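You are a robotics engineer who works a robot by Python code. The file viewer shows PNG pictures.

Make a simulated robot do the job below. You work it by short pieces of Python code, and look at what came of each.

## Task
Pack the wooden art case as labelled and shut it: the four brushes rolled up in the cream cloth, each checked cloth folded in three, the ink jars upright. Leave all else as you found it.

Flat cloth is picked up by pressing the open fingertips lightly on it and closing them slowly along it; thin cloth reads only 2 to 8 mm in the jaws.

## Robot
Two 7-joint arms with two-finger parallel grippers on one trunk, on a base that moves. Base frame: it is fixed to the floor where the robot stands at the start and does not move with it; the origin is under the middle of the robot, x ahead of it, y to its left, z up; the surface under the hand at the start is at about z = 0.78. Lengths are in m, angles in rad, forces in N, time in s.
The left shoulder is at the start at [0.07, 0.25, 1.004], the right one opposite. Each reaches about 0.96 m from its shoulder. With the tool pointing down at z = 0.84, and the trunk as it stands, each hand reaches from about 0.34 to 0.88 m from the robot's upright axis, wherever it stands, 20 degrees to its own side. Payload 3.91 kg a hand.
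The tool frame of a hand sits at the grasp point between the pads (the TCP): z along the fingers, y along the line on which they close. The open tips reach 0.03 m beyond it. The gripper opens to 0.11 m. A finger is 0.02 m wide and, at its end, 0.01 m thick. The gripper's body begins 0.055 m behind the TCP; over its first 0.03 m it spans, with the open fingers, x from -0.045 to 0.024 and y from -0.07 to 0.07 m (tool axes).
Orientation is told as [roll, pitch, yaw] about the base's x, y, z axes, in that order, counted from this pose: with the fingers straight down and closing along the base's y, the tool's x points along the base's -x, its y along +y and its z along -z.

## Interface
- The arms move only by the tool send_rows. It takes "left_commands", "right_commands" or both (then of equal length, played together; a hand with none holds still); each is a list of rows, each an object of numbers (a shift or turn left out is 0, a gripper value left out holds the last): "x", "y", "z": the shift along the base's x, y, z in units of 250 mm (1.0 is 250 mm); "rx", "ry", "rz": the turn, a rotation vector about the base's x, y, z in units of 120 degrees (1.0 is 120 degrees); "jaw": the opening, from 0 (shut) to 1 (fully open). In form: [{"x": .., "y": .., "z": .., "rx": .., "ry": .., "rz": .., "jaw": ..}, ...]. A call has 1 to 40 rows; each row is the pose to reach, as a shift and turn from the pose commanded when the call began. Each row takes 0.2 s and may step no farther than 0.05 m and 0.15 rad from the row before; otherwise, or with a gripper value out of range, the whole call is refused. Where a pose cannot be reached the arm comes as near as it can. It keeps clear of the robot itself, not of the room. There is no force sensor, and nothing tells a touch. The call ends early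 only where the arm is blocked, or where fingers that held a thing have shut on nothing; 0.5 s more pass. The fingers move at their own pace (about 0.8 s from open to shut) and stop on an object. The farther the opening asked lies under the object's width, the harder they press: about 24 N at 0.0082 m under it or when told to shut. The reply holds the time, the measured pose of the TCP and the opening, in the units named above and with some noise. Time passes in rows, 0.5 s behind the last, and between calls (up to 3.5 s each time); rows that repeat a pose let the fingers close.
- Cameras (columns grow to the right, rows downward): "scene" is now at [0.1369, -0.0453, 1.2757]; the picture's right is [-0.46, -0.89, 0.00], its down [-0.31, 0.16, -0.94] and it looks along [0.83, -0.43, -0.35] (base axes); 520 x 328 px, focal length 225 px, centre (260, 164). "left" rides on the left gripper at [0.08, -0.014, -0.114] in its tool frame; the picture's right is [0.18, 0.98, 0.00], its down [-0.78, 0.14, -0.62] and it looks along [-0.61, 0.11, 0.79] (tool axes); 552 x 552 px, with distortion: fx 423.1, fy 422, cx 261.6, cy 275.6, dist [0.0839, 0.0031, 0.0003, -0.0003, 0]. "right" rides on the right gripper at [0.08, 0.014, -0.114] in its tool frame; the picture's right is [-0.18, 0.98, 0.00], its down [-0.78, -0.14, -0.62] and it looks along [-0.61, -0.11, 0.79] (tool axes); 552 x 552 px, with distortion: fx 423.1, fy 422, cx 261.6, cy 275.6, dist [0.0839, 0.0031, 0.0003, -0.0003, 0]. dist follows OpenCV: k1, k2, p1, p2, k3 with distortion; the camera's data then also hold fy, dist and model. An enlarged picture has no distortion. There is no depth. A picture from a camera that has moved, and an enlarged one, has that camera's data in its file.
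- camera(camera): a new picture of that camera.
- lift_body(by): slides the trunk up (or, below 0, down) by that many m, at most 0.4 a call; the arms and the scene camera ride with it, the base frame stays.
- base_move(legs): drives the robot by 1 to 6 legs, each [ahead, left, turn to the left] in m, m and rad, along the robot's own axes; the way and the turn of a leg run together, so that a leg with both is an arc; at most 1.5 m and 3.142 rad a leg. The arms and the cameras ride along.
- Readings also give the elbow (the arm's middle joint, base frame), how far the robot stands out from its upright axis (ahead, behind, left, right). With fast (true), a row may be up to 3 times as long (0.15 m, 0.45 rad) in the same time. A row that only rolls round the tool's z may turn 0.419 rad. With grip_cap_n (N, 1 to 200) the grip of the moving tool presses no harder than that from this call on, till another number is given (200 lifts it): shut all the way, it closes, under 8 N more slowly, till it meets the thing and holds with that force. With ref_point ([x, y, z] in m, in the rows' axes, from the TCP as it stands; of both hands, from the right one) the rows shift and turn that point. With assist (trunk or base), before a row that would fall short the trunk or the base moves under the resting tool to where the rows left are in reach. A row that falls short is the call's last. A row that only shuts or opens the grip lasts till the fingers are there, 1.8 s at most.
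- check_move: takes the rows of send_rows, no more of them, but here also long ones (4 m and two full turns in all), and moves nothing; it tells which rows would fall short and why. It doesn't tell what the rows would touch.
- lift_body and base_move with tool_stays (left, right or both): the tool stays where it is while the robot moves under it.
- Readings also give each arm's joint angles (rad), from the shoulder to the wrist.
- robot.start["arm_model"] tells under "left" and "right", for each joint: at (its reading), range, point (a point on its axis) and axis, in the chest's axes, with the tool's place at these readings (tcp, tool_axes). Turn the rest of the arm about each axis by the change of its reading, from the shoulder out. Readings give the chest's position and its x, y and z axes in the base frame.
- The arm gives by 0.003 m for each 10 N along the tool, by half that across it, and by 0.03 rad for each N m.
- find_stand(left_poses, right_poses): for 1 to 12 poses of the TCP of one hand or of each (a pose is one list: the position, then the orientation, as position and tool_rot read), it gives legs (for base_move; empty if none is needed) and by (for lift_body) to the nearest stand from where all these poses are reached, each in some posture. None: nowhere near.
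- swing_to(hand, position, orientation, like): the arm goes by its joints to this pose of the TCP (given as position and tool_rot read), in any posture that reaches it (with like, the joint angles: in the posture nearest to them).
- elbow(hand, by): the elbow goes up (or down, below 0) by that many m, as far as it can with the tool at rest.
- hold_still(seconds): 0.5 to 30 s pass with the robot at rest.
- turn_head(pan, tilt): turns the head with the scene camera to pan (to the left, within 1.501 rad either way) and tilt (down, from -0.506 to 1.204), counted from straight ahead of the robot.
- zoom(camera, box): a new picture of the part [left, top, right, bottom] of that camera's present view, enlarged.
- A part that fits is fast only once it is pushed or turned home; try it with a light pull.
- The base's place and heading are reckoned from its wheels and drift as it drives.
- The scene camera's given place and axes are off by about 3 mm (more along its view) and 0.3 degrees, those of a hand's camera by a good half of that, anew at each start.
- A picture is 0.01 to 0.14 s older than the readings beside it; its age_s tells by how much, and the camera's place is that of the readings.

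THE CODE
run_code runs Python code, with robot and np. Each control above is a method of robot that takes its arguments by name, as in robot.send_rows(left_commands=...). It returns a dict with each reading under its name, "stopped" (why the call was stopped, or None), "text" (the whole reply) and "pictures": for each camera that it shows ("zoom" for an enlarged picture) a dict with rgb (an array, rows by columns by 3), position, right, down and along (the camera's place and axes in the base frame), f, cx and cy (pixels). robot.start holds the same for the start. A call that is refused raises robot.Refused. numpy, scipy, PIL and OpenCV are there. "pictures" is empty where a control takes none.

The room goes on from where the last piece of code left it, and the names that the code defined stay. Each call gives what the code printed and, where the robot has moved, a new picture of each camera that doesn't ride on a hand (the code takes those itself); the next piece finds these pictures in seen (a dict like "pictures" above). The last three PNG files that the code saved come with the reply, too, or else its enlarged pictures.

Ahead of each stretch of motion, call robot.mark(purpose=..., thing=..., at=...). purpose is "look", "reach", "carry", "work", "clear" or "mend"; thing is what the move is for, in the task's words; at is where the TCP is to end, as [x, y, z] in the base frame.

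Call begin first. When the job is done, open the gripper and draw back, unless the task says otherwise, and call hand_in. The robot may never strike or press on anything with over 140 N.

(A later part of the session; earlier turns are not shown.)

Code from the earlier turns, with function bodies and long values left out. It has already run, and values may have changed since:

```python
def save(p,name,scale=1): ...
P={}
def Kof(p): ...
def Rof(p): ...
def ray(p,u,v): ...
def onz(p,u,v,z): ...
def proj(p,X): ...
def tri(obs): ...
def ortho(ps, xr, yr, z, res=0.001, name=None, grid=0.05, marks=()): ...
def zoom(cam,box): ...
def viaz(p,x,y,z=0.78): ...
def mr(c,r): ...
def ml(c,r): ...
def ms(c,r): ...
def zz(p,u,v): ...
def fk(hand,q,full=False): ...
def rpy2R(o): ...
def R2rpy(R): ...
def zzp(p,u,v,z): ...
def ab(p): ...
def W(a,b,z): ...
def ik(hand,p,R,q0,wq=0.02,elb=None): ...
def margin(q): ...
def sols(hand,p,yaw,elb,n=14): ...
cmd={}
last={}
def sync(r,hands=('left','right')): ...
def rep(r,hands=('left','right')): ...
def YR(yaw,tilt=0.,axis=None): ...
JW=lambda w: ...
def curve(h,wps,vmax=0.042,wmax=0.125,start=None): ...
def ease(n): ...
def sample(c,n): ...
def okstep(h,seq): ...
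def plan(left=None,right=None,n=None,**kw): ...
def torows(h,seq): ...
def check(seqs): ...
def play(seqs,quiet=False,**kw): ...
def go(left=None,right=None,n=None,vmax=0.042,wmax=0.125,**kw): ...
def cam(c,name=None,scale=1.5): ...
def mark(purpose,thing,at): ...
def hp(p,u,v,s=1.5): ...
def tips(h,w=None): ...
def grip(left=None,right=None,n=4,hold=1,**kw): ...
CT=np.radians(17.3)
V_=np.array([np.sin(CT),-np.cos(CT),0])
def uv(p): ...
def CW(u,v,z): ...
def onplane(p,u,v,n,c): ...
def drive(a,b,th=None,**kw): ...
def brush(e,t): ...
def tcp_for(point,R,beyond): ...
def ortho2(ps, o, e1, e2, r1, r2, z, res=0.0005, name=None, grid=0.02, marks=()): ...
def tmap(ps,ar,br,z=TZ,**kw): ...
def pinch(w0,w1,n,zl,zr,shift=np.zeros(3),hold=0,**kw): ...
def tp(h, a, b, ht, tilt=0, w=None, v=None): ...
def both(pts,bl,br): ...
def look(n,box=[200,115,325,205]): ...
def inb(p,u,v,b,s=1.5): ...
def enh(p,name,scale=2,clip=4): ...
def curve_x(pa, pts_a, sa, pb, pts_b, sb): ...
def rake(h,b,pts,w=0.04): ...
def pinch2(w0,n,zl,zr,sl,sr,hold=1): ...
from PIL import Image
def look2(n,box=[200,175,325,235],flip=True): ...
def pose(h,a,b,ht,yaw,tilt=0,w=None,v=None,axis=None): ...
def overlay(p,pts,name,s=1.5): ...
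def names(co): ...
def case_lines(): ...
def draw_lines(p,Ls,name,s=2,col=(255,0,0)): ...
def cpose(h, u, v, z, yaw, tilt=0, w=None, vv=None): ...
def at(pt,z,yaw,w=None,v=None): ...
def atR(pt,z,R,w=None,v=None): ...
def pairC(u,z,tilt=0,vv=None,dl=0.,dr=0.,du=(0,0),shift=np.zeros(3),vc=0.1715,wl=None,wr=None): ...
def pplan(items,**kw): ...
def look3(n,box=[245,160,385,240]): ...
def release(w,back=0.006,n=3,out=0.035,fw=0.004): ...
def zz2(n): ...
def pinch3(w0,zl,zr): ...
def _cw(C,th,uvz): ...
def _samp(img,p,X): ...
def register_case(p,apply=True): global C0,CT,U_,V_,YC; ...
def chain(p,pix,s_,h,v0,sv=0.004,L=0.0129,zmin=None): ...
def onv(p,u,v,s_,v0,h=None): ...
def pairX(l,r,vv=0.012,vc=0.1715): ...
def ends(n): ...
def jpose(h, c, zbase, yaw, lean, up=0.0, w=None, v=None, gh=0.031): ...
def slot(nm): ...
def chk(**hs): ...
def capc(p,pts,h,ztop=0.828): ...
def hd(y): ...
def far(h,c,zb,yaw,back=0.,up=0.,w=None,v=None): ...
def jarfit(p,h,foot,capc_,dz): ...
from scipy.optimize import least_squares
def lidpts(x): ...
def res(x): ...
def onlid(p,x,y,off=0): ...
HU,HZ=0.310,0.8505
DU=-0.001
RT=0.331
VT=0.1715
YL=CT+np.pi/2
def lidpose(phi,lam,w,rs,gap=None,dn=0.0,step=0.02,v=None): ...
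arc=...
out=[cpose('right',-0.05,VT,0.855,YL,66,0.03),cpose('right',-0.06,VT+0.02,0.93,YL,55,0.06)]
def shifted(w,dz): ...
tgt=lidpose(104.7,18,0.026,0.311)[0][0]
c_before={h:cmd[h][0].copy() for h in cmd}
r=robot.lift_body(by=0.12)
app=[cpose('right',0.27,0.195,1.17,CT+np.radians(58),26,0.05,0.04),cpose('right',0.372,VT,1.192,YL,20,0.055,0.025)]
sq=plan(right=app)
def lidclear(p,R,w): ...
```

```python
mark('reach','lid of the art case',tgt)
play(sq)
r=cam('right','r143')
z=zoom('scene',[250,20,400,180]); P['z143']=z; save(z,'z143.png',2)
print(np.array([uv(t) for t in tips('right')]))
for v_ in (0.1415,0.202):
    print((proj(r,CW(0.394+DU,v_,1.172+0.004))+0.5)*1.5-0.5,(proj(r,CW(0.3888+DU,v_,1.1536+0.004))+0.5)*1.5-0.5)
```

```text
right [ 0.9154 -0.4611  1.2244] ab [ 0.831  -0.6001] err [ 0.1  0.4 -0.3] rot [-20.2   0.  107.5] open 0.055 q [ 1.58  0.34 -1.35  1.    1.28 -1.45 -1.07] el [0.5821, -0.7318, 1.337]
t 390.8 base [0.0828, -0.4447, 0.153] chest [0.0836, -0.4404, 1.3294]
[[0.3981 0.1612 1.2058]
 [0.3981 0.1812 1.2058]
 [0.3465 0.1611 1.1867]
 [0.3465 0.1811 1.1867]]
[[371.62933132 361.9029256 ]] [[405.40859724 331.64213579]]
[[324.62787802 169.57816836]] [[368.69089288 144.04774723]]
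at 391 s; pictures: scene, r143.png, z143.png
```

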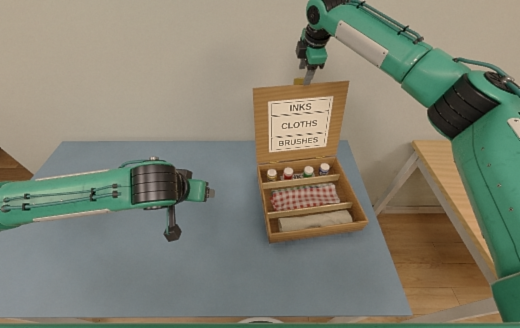

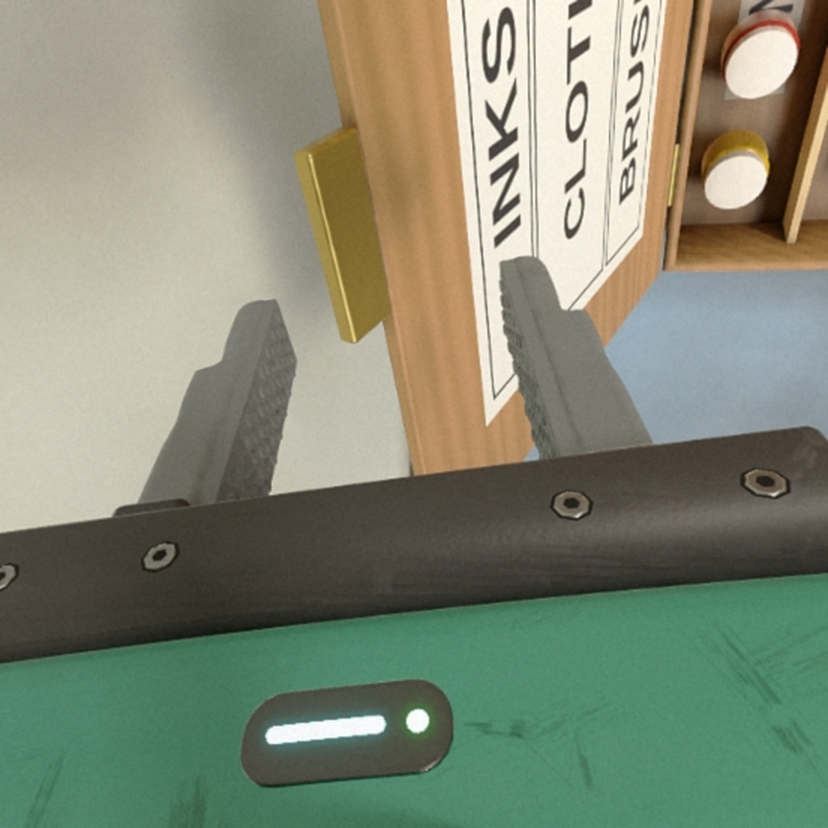

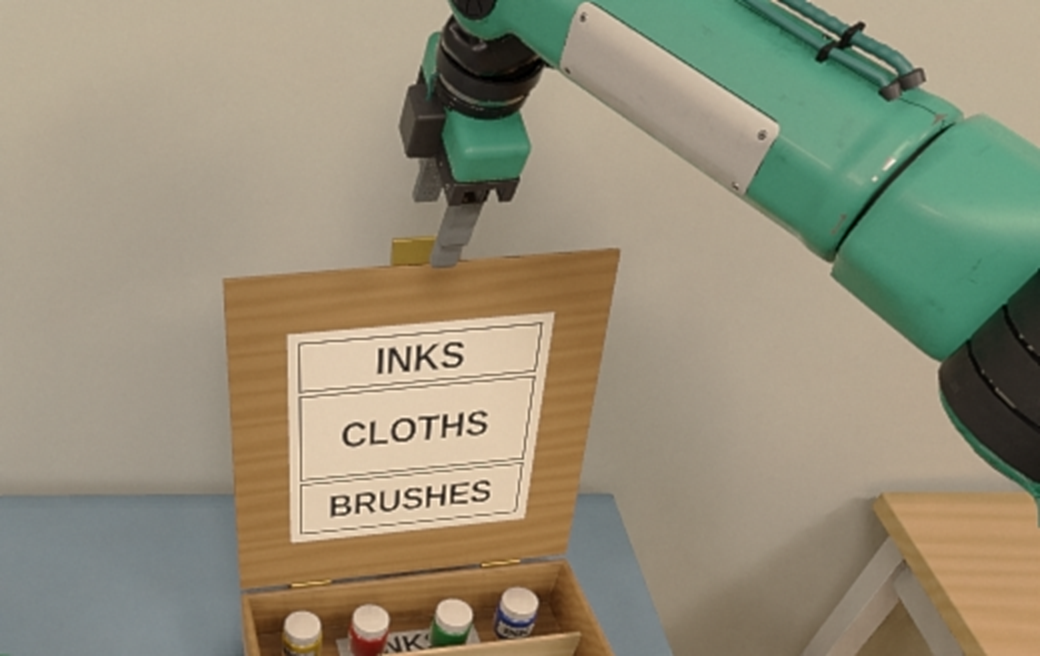

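```python
r=P['r143'];pz=P['z141']
for a_,b_ in [((353,341),(337,306)),((307,153),(732,283)),((387,317),(329,459)),((357,128),(720,436))]:
    X,e=tri([hp(r,*a_),hp(pz,*b_,2)]);print(uv(X),e)
# PnP-like fit of the lid in the hand frame: label corners, tab corners, hinge, rim corner
for x,y in [(353,341),(307,153)]:
    for z_ in (1.172,1.176): print(z_,uv(onz(*hp(r,x,y),z_)))
for nm,(x,y),z_ in [('rim corner',(665,269),0.851),('hinge l',(671,207),0.855),('hinge r',(676,144),0.855)]:
    print(nm,uv(onz(*hp(r,x,y),z_)))
X,e=tri([hp(r,486,427),hp(P['z140'],276,273,2)]);print('label TL',uv(X),e)
X,e=tri([hp(r,641,238),hp(P['z140'],281,518,2)]);print('label BL',uv(X),e)
X,e=tri([hp(r,641,238),hp(P['r140'],670,288)]);print('label BL hand-hand',uv(X),e)
X,e=tri([hp(r,671,207),hp(P['r140'],665,193)]);print('hinge hand-hand',uv(X),e)
```

```text
[0.4018 0.1446 1.1693] [0.0002 0.0002]
[0.4006 0.2045 1.1697] [0.0001 0.0001]
[0.3963 0.1436 1.1507] [0.0008 0.0008]
[0.3939 0.2043 1.1506] [0.0002 0.0002]
1.172 [0.4001 0.1465 1.172 ]
1.176 [0.3977 0.1492 1.176 ]
1.172 [0.3992 0.2052 1.172 ]
1.176 [0.3969 0.2064 1.176 ]
rim corner [0.3112 0.0054 0.851 ]
hinge l [0.3114 0.0543 0.855 ]
hinge r [0.3125 0.096  0.855 ]
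label TL [0.3816 0.0533 1.102 ] [0.0001 0.0001]
label BL [0.3268 0.0535 0.899 ] [0.0008 0.0008]
label BL hand-hand [0.3273 0.0536 0.8997] [0.0004 0.0004]
hinge hand-hand [0.3117 0.0533 0.8511] [0.0006 0.0006]
at 391 s; pictures: none, as the robot has not moved
```

```python
def lp(phi,w=None,dn=0.0,step=0.022,rs=None,lam=None,v=None):
    global HU,HZ,DU
    HU=np.interp(phi,[15,106],[0.308,0.312]);HZ=np.interp(phi,[15,106],[0.8505,0.8465]);DU=0
    lam=np.interp(phi,[0,106],[66,18]) if lam is None else lam
    rs=np.interp(phi,[8,30],[0.317,0.312]) if rs is None else rs
    w=np.interp(phi,[75,106],[0.024,0.032]) if w is None else w
    return lidpose(phi,lam,w,rs,dn=dn,step=step,v=np.interp(phi,[15,106],[0.172,0.1745]) if v is None else v)[0]
g0=lp(106)
mid=cpose('right',0.392,0.174,1.170,YL,19,0.052,0.02)
sq=plan(right=[mid,(g0[0],g0[1],0.036,0.015)]);check(sq)
def lidnr(e,phi,hu,hz):
    p,R,j=e;w=j*0.11;o_=[]
    for s in (1,-1):
        u,v,z=uv(p+R@np.array([0,s*w/2,0.03]));ph=np.radians(phi)
        o_+=[(u-hu)*-np.cos(ph)+(z-hz)*np.sin(ph),(u-hu)*np.sin(ph)+(z-hz)*np.cos(ph)]
    return np.round(o_,4)
for e in sq['right']: print(lidnr(e,106,0.312,0.851))
```

```text
5 rows: every row is in reach
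[ 0.3277 -0.0492  0.3594 -0.0049]
[ 0.3183 -0.0336  0.348   0.0089]
[ 0.3078 -0.0225  0.3347  0.0166]
[ 0.2976 -0.0123  0.3202  0.0209]
[ 0.293  -0.0085  0.3131  0.0213]
at 391 s; pictures: scene
```

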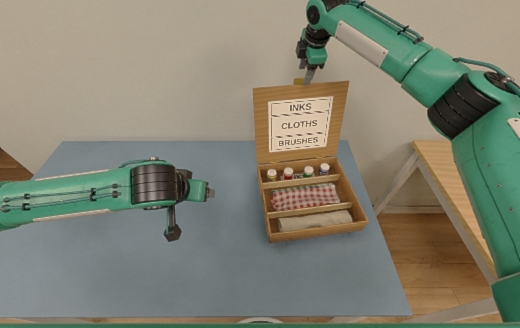

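```python
mark('reach','lid of the art case',g0[0])
play(sq,quiet=True)
cam('right','r144')
arc1=[lp(103,step=0.008),lp(98,step=0.014)]+[lp(p_) for p_ in (92,86,80,74,68,62)]
sq=plan(right=arc1)
rr=check(sq)
assert 'every row is in reach' in rr['text']
mark('work','lid of the art case',arc1[-1][0])
play(sq)
cam('right','r145')
z=zoom('scene',[220,70,440,260]); P['z145']=z; save(z,'z145.png',2)
```

```text
15 rows: every row is in reach
right [ 0.711  -0.5274  1.1513] ab [ 0.6186 -0.6332] err [-0.7  0.6  0.3] rot [-3.770e+01 -1.000e-01  1.076e+02] open 0.0246 q [ 1.36  0.85 -1.39  2.07  0.88 -1.33 -0.47] el [0.4999, -0.9201, 1.2739]
t 396.9 base [0.0828, -0.4447, 0.153] chest [0.0826, -0.4416, 1.3293]
at 397 s; pictures: scene, r144.png, r145.png, z145.png
```

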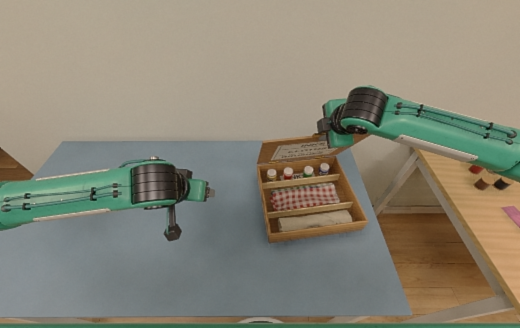

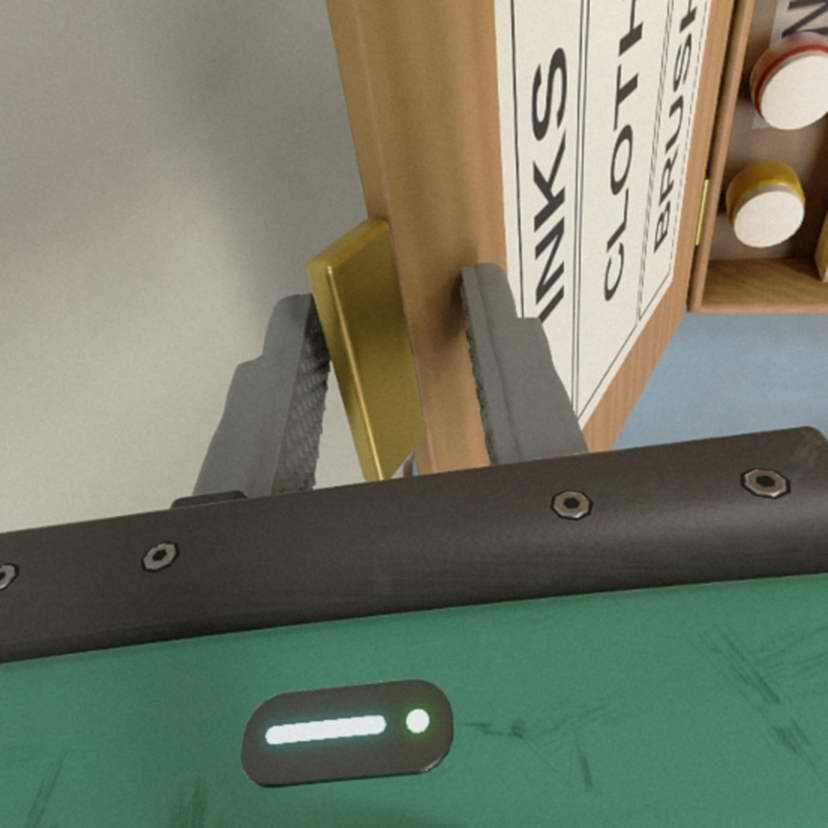

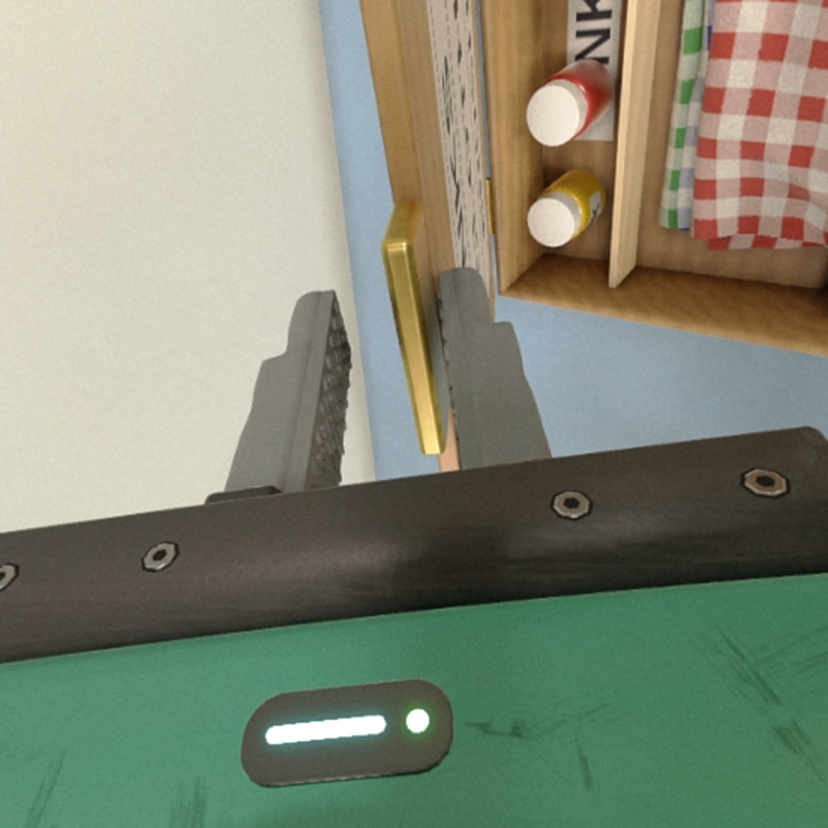

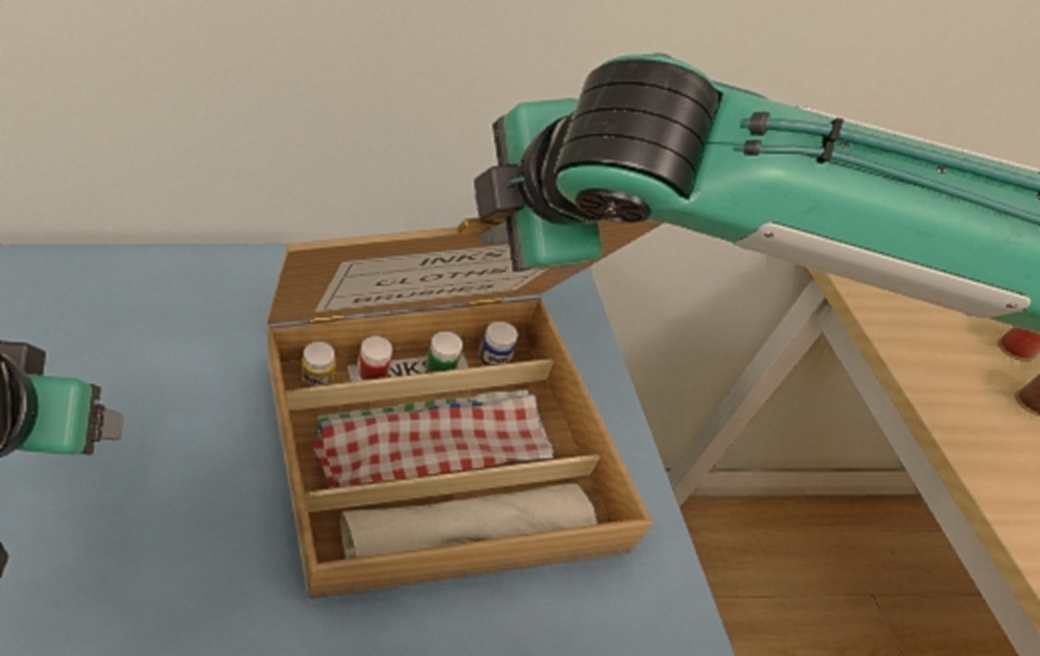

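```python
def tabfit(r,pa,pb,L=0.058):
    p=np.array(last['right_position']);R=rpy2R(last['right_tool_rot'])
    ob=np.array([hp(r,*pa)[1:],hp(r,*pb)[1:]])
    def f(x):
        c=CW(*x);return (proj(r,np.array([c+V_*L/2,c-V_*L/2]))-ob).ravel()
    o_=least_squares(f,uv(p));c=CW(*o_.x)
    print('tab end (told)',np.round(o_.x,4),'res',np.round(o_.fun,1),'in tool',np.round(R.T@(c-p),4),'r',np.round(np.hypot(o_.x[0]-0.31,o_.x[2]-0.853),4))
    return o_.x
tabfit(P['r145'],(397,246),(430,452))
print(np.array([uv(t) for t in tips('right')]))
print('rim corner',uv(onz(*hp(P['r145'],497,294),0.851)))
```

```text
tab end (told) [0.1506 0.1698 1.139 ] res [-1.8  0.3  2.3 -0.4] in tool [-0.0027  0.0047  0.0119] r 0.3274
[[0.1752 0.1625 1.1351]
 [0.1752 0.1825 1.1351]
 [0.1557 0.1625 1.1201]
 [0.1557 0.1825 1.12  ]]
rim corner [0.3127 0.0061 0.851 ]
at 397 s; pictures: none, as the robot has not moved
```

```python
arc2=[lp(p_,rs=np.interp(p_,[10,35],[0.315,0.312])) for p_ in (56,50,44,38,32,26,20,15)]+[lp(10,rs=0.315,step=0.016)]
sq=plan(right=arc2)
rr=check(sq)
assert 'every row is in reach' in rr['text']
mark('work','lid of the art case',lp(0)[0])
play(sq)
cam('right','r146')
z=zoom('scene',[220,100,440,290]); P['z146']=z; save(z,'z146.png',2)
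print(np.array([uv(t) for t in tips('right')]))
```

```text
16 rows: every row is in reach
right [ 0.5454 -0.5788  0.9213] ab [ 0.447  -0.6578] err [-1.1  0.2  0.6] rot [-61.4  -0.2 107.6] open 0.0248 q [ 0.69  0.99 -1.7   2.23 -0.55 -1.18  0.17] el [0.3798, -0.9759, 1.1449]
t 400.4 base [0.0828, -0.4447, 0.153] chest [0.0817, -0.4419, 1.3295]
[[ 0.006   0.1615  0.9179]
 [ 0.006   0.1815  0.9178]
 [-0.0059  0.1614  0.8961]
 [-0.0059  0.1814  0.896 ]]
at 400 s; pictures: scene, r146.png, z146.png
```

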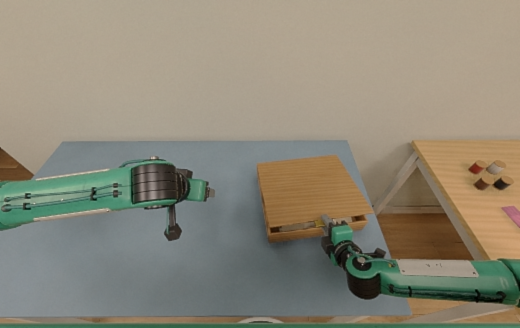

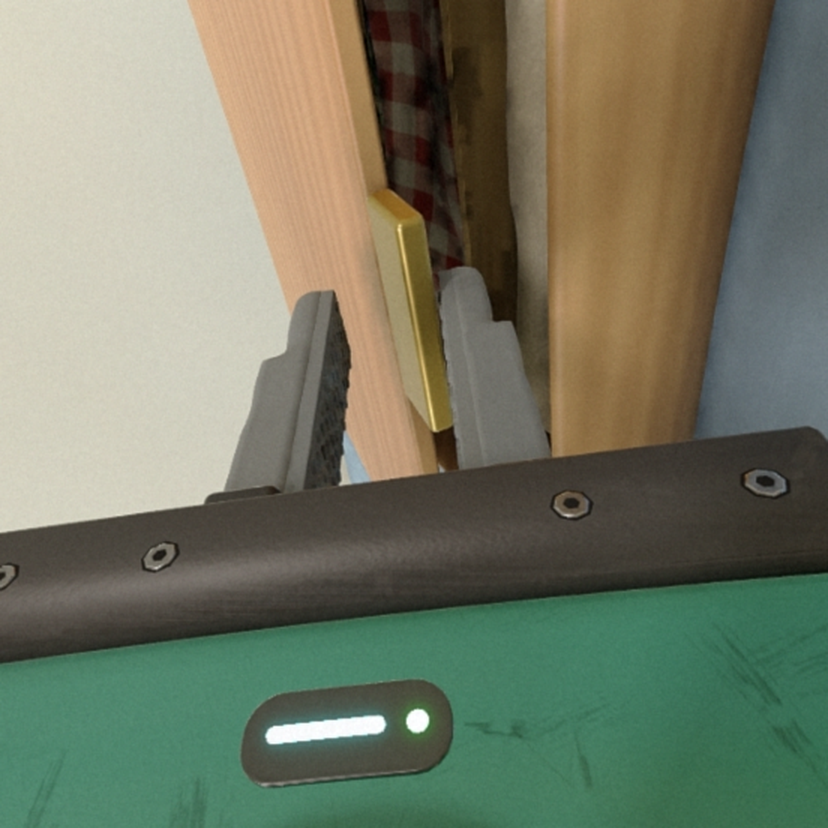

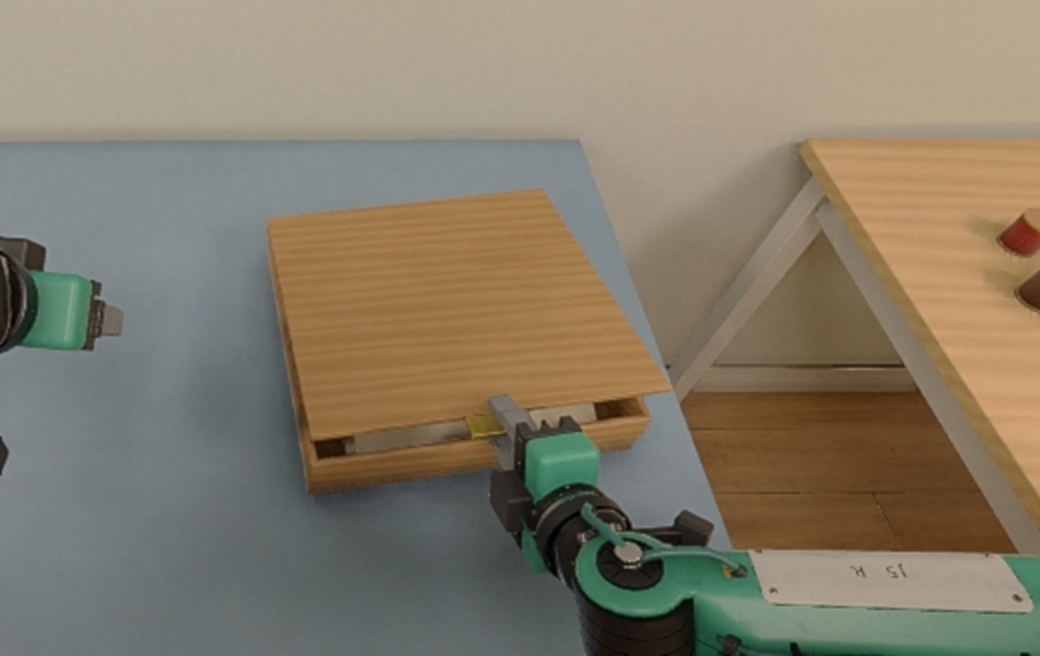

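```python
r=P['r146']
tabfit(r,(411,225),(441,431))
for x,y in [(549,20),(551,200),(554,440)]:
    print('rim front edge',uv(onz(*hp(r,x,y),0.850)))
for x,y in [(772,5),(735,200),(697,430)]:
    print('wall foot',uv(onz(*hp(r,x,y),0.7855)))
for p_ in (10,6,3,0,-1):
    e=lp(p_,rs=0.315);print(p_,[np.round(uv(e[0]+e[1]@np.array([0,s*e[2]/2,0.03])),4) for s in (1,-1)])
```

```text
tab end (told) [-0.0137  0.1698  0.9051] res [-1.7  0.3  2.1 -0.4] in tool [-0.0016  0.0082  0.0189] r 0.3278
rim front edge [0.0078 0.2228 0.85  ]
rim front edge [0.008  0.1806 0.85  ]
rim front edge [0.0101 0.0896 0.85  ]
wall foot [4.000e-04 2.099e-01 7.855e-01]
wall foot [0.0009 0.1593 0.7855]
wall foot [0.0018 0.0637 0.7855]
10 [array([-0.0047,  0.172 ,  0.8959]), array([0.0068, 0.172 , 0.9169])]
6 [array([-0.0068,  0.172 ,  0.8738]), array([0.004 , 0.172 , 0.8952])]
3 [array([-0.0073,  0.172 ,  0.8571]), array([0.003 , 0.172 , 0.8788])]
0 [array([-0.007 ,  0.172 ,  0.8405]), array([0.0028, 0.172 , 0.8624])]
-1 [array([-0.0067,  0.172 ,  0.8349]), array([0.0031, 0.172 , 0.8568])]
at 400 s; pictures: none, as the robot has not moved
```

```python
e=lp(0.3,rs=0.315)
arc3=[lp(6,rs=0.315,step=0.012),lp(2.5,rs=0.315,step=0.008),(e[0],e[1],0.030,0.005)]
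sq=plan(right=arc3)
rr=check(sq)
assert 'every row is in reach' in rr['text']
mark('work','lid of the art case',e[0])
play(sq)
cam('right','r147')
z=zoom('scene',[240,140,400,260]); P['z147']=z; save(z,'z147.png',2)
print(np.array([uv(t) for t in tips('right')]))
```

```text
8 rows: every row is in reach
right [ 0.5421 -0.5799  0.8661] ab [ 0.4436 -0.6583] err [-0.4  0.4  0.7] rot [-65.8   0.  107.6] open 0.0288 q [ 0.6   0.93 -1.73  2.06 -0.76 -1.16  0.31] el [0.3731, -0.9612, 1.1161]
t 402.3 base [0.0828, -0.4447, 0.153] chest [0.0818, -0.4415, 1.3286]
[[ 0.0035  0.1615  0.8669]
 [ 0.0035  0.1815  0.8669]
 [-0.0083  0.1615  0.8407]
 [-0.0083  0.1815  0.8407]]
at 402 s; pictures: scene, r147.png, z147.png
```

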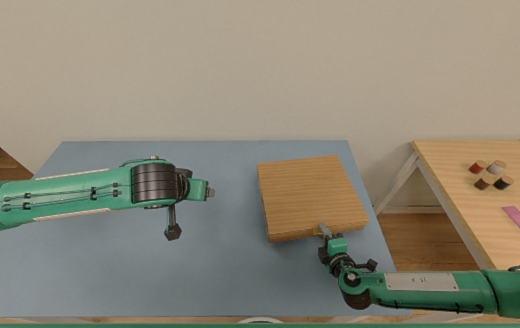

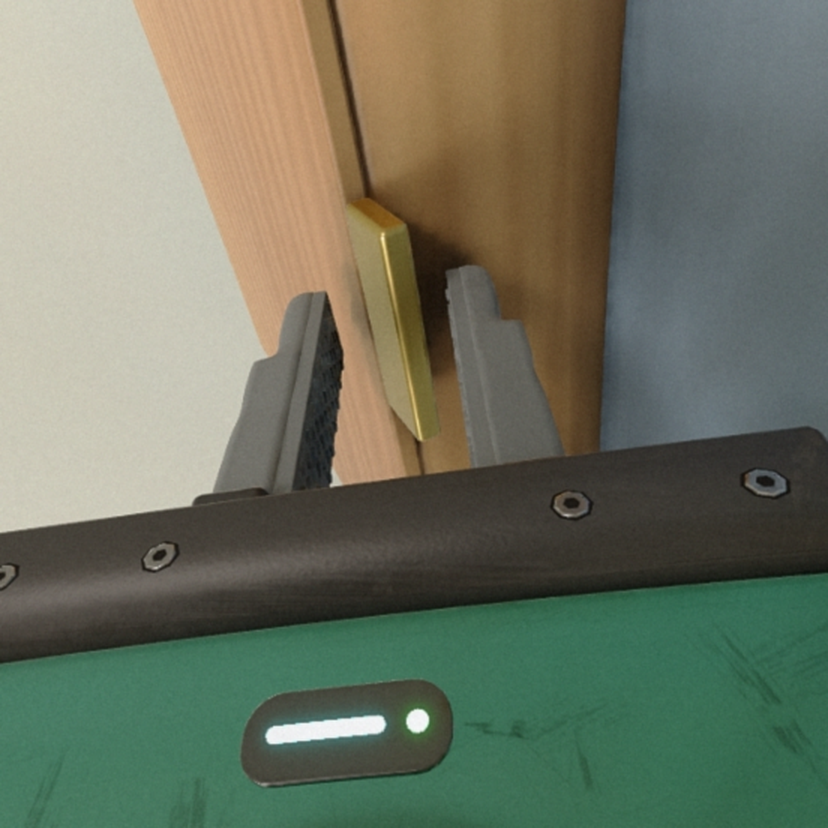

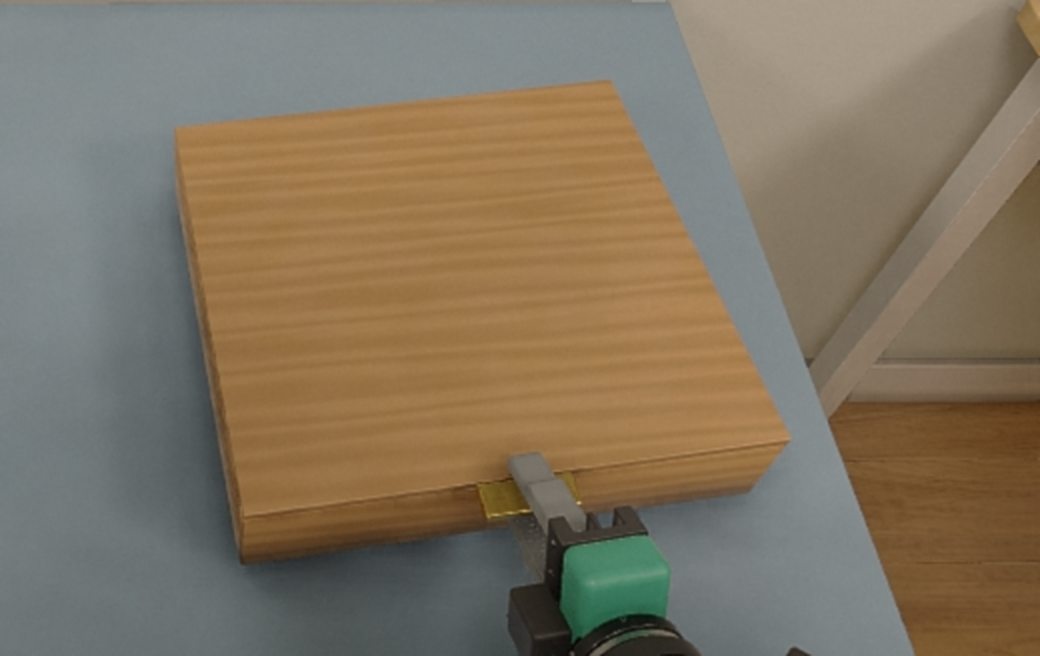

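```python
z=zoom('right',[170,0,330,160]); P['z148']=z; save(z,'z148.png',1.5)
tabfit(P['r147'],(393,233),(428,439))
z=zoom('left',[0,0,552,552]); save(z,'l148.png',1.5)
```

```text
tab end (told) [-0.017   0.1697  0.8556] res [-1.2  0.2  1.5 -0.3] in tool [-0.0018  0.0043  0.016 ] r 0.327
at 402 s; pictures: z148.png, l148.png
```

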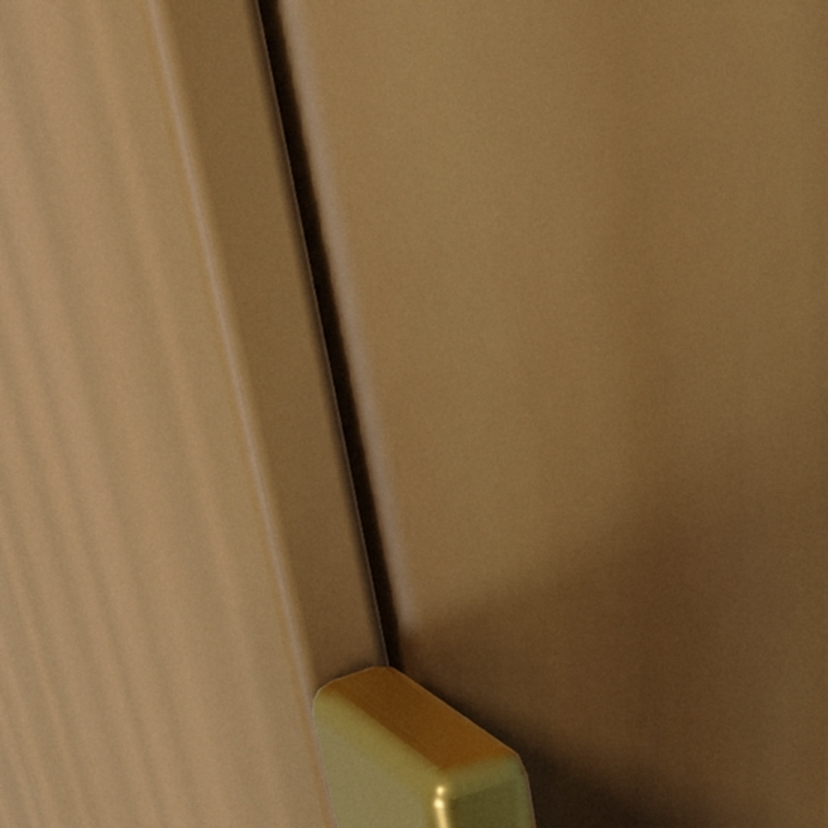

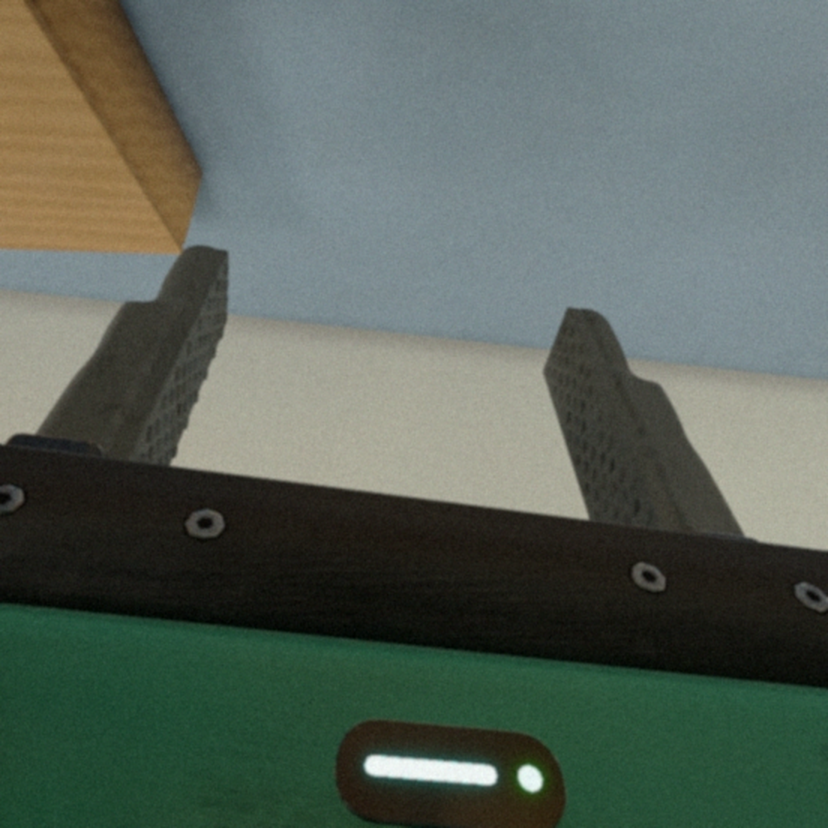

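```python
outw=[cpose('right',-0.040,0.172,0.853,YL,64,0.040,0.02),cpose('right',-0.062,0.175,0.895,YL,55,0.065,0.03),cpose('right',-0.06,0.18,0.98,YL,42,0.09,0.04)]
sq=plan(right=outw)
rr=check(sq)
for e in sq['right']: print([np.round(uv(e[0]+e[1]@np.array([0,s*e[2]*0.11/2,0.03]))[[0,2]],4) for s in (1,-1)])
```

```text
7 rows: right hand would fall short: row 6, 7 (row 6: joint 4 at its end (1 is at the shoulder); short by 0.005 m and 0.017 rad; the last pose is in reach with the trunk moved by 0.05 m; with assist the robot looks for a place from which the rows are in reach)
[array([-0.0209,  0.8393]), array([-0.0081,  0.8677])]
[array([-0.0417,  0.8392]), array([-0.0258,  0.8727])]
[array([-0.0608,  0.8456]), array([-0.0384,  0.8873])]
[array([-0.0795,  0.8698]), array([-0.0437,  0.9221])]
[array([-0.0878,  0.8986]), array([-0.0395,  0.9566])]
[array([-0.0931,  0.9353]), array([-0.0319,  0.9957])]
[array([-0.0934,  0.9544]), array([-0.0266,  1.0146])]
at 402 s; pictures: scene
```

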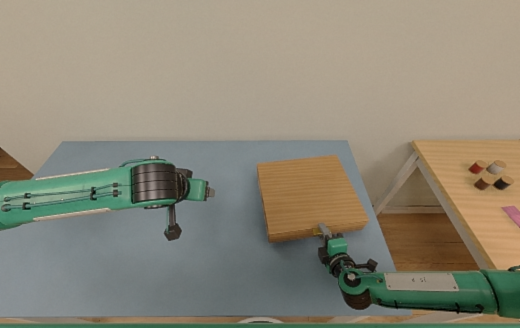

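```python
cands={
'a':[cpose('right',-0.045,0.172,0.853,YL,63,0.040,0.022),cpose('right',-0.135,0.18,0.895,YL,45,0.085,0.035)],
'b':[cpose('right',-0.045,0.172,0.853,YL,63,0.040,0.022),cpose('right',-0.12,0.18,0.89,YL,50,0.085,0.035)],
}
for k,w in cands.items():
    sq=plan(right=w);print(k);check(sq)
    print([np.round(uv(e[0]+e[1]@np.array([0,s*e[2]*0.11/2,0.03]))[[0,2]],3).tolist() for e in sq['right'] for s in (1,-1)])
```

```text
a
6 rows: every row is in reach
[[-0.019, 0.839], [-0.006, 0.868], [-0.042, 0.839], [-0.026, 0.872], [-0.068, 0.841], [-0.047, 0.88], [-0.102, 0.848], [-0.07, 0.896], [-0.144, 0.862], [-0.094, 0.919], [-0.165, 0.869], [-0.105, 0.93]]
b
6 rows: every row is in reach
[[-0.018, 0.839], [-0.005, 0.867], [-0.038, 0.839], [-0.023, 0.871], [-0.062, 0.84], [-0.042, 0.878], [-0.092, 0.846], [-0.063, 0.893], [-0.129, 0.856], [-0.083, 0.916], [-0.147, 0.862], [-0.093, 0.927]]
at 402 s; pictures: scene
```

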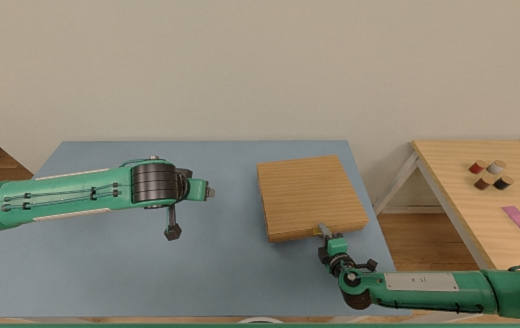

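```python
w=cands['a'];sq=plan(right=w)
mark('clear','lid of the art case',w[-1][0])
play(sq)
s=cam('scene','s149')
z=zoom('scene',[240,140,400,260]); P['z149']=z
im=Image.fromarray(np.asarray(z['rgb']).astype(np.uint8)).resize((z['rgb'].shape[1]*2,z['rgb'].shape[0]*2),Image.LANCZOS)
from PIL import ImageDraw
d=ImageDraw.Draw(im)
for q in [CW(0,0,0.855),CW(0,0.343,0.855),CW(0.309,0,0.855),CW(0.309,0.343,0.855),CW(0,0,0.781),CW(0,0.343,0.781)]:
    x,y=(proj(z,q)[0]+0.5)*2-0.5;d.ellipse([x-3,y-3,x+3,y+3],outline='red')
im.save('z149.png')
cam('right','r149')
```

```text
right [ 0.4234 -0.6264  0.9219] ab [ 0.319  -0.6855] err [-0.8 -0.2  1.2] rot [-45.2  -0.2 107.7] open 0.0851 q [ 0.59  1.15 -1.8   2.47 -0.44 -1.26  0.09] el [0.336, -1.0161, 1.1751]
t 404.1 base [0.0828, -0.4447, 0.153] chest [0.0815, -0.4417, 1.3289]
at 404 s; pictures: scene, s149.png, z149.png, r149.png
```

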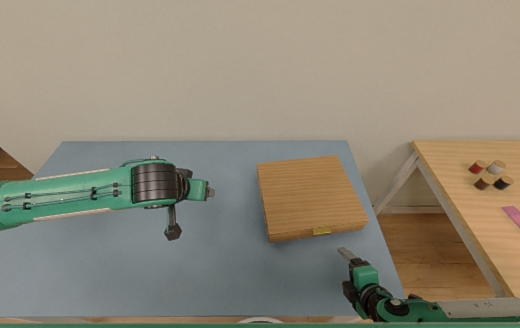

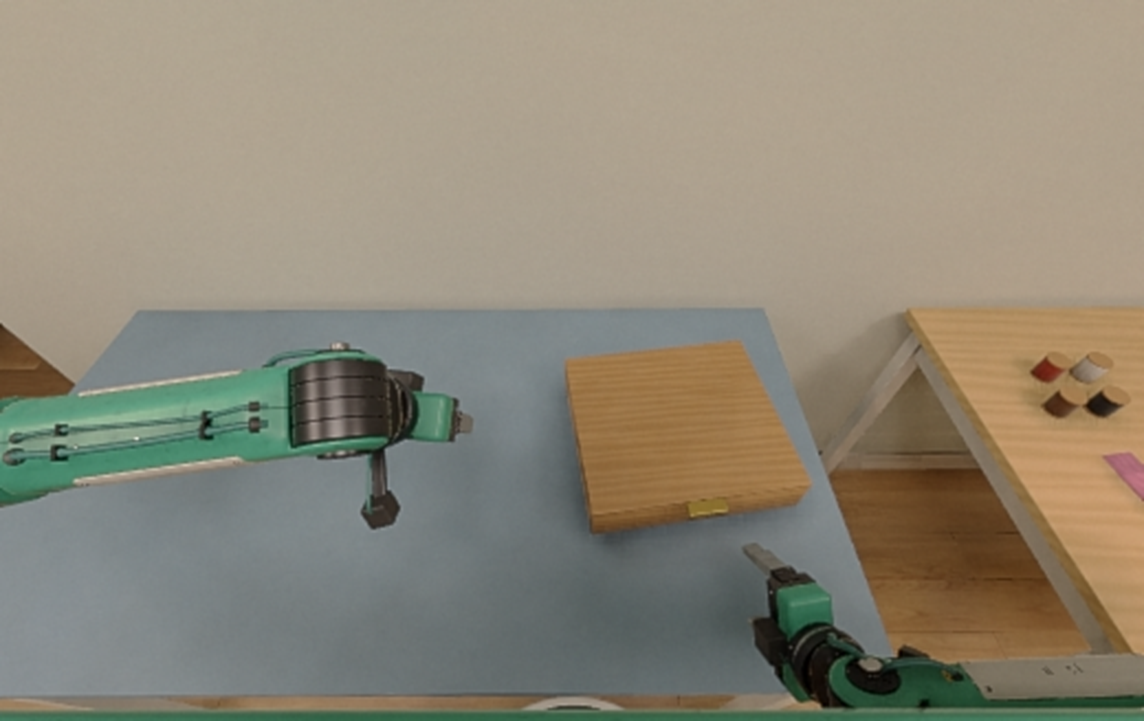

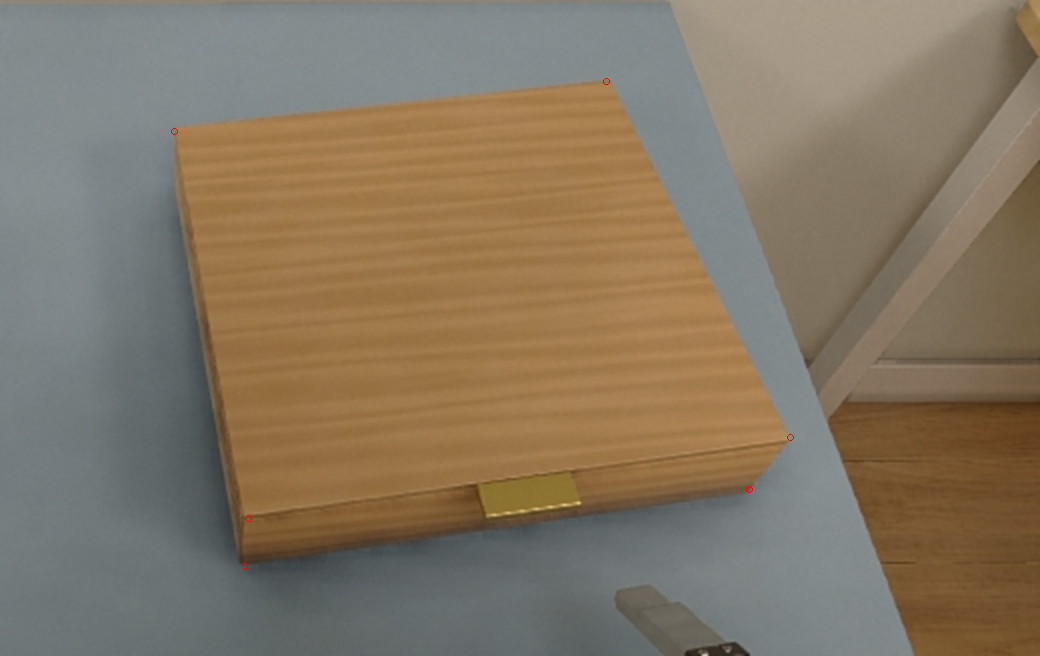

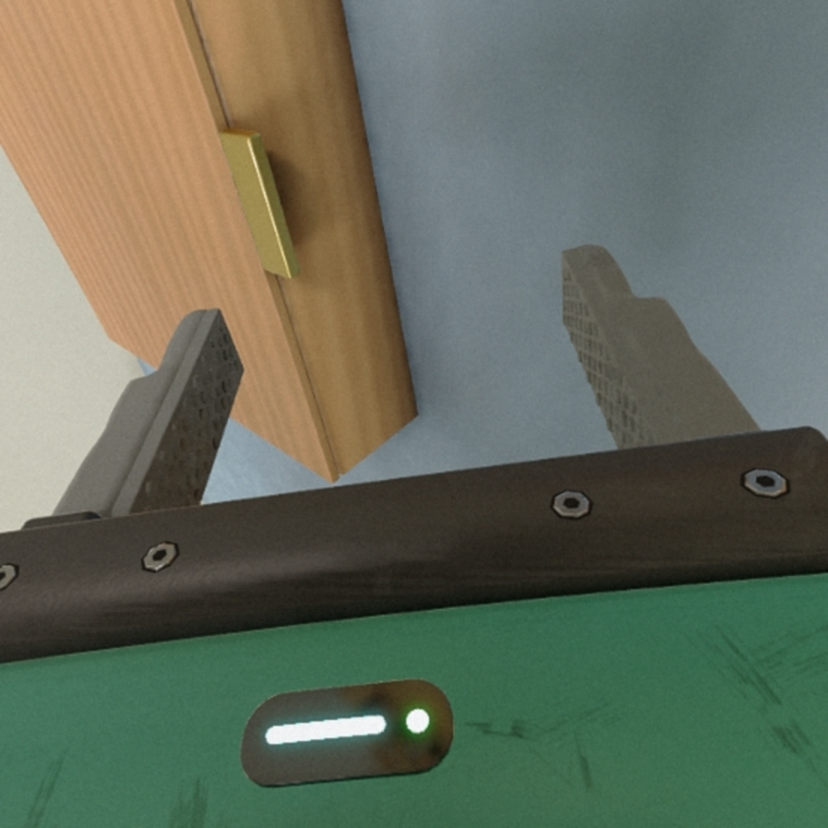

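Request:
hand_in()

```text
Handed in.
```

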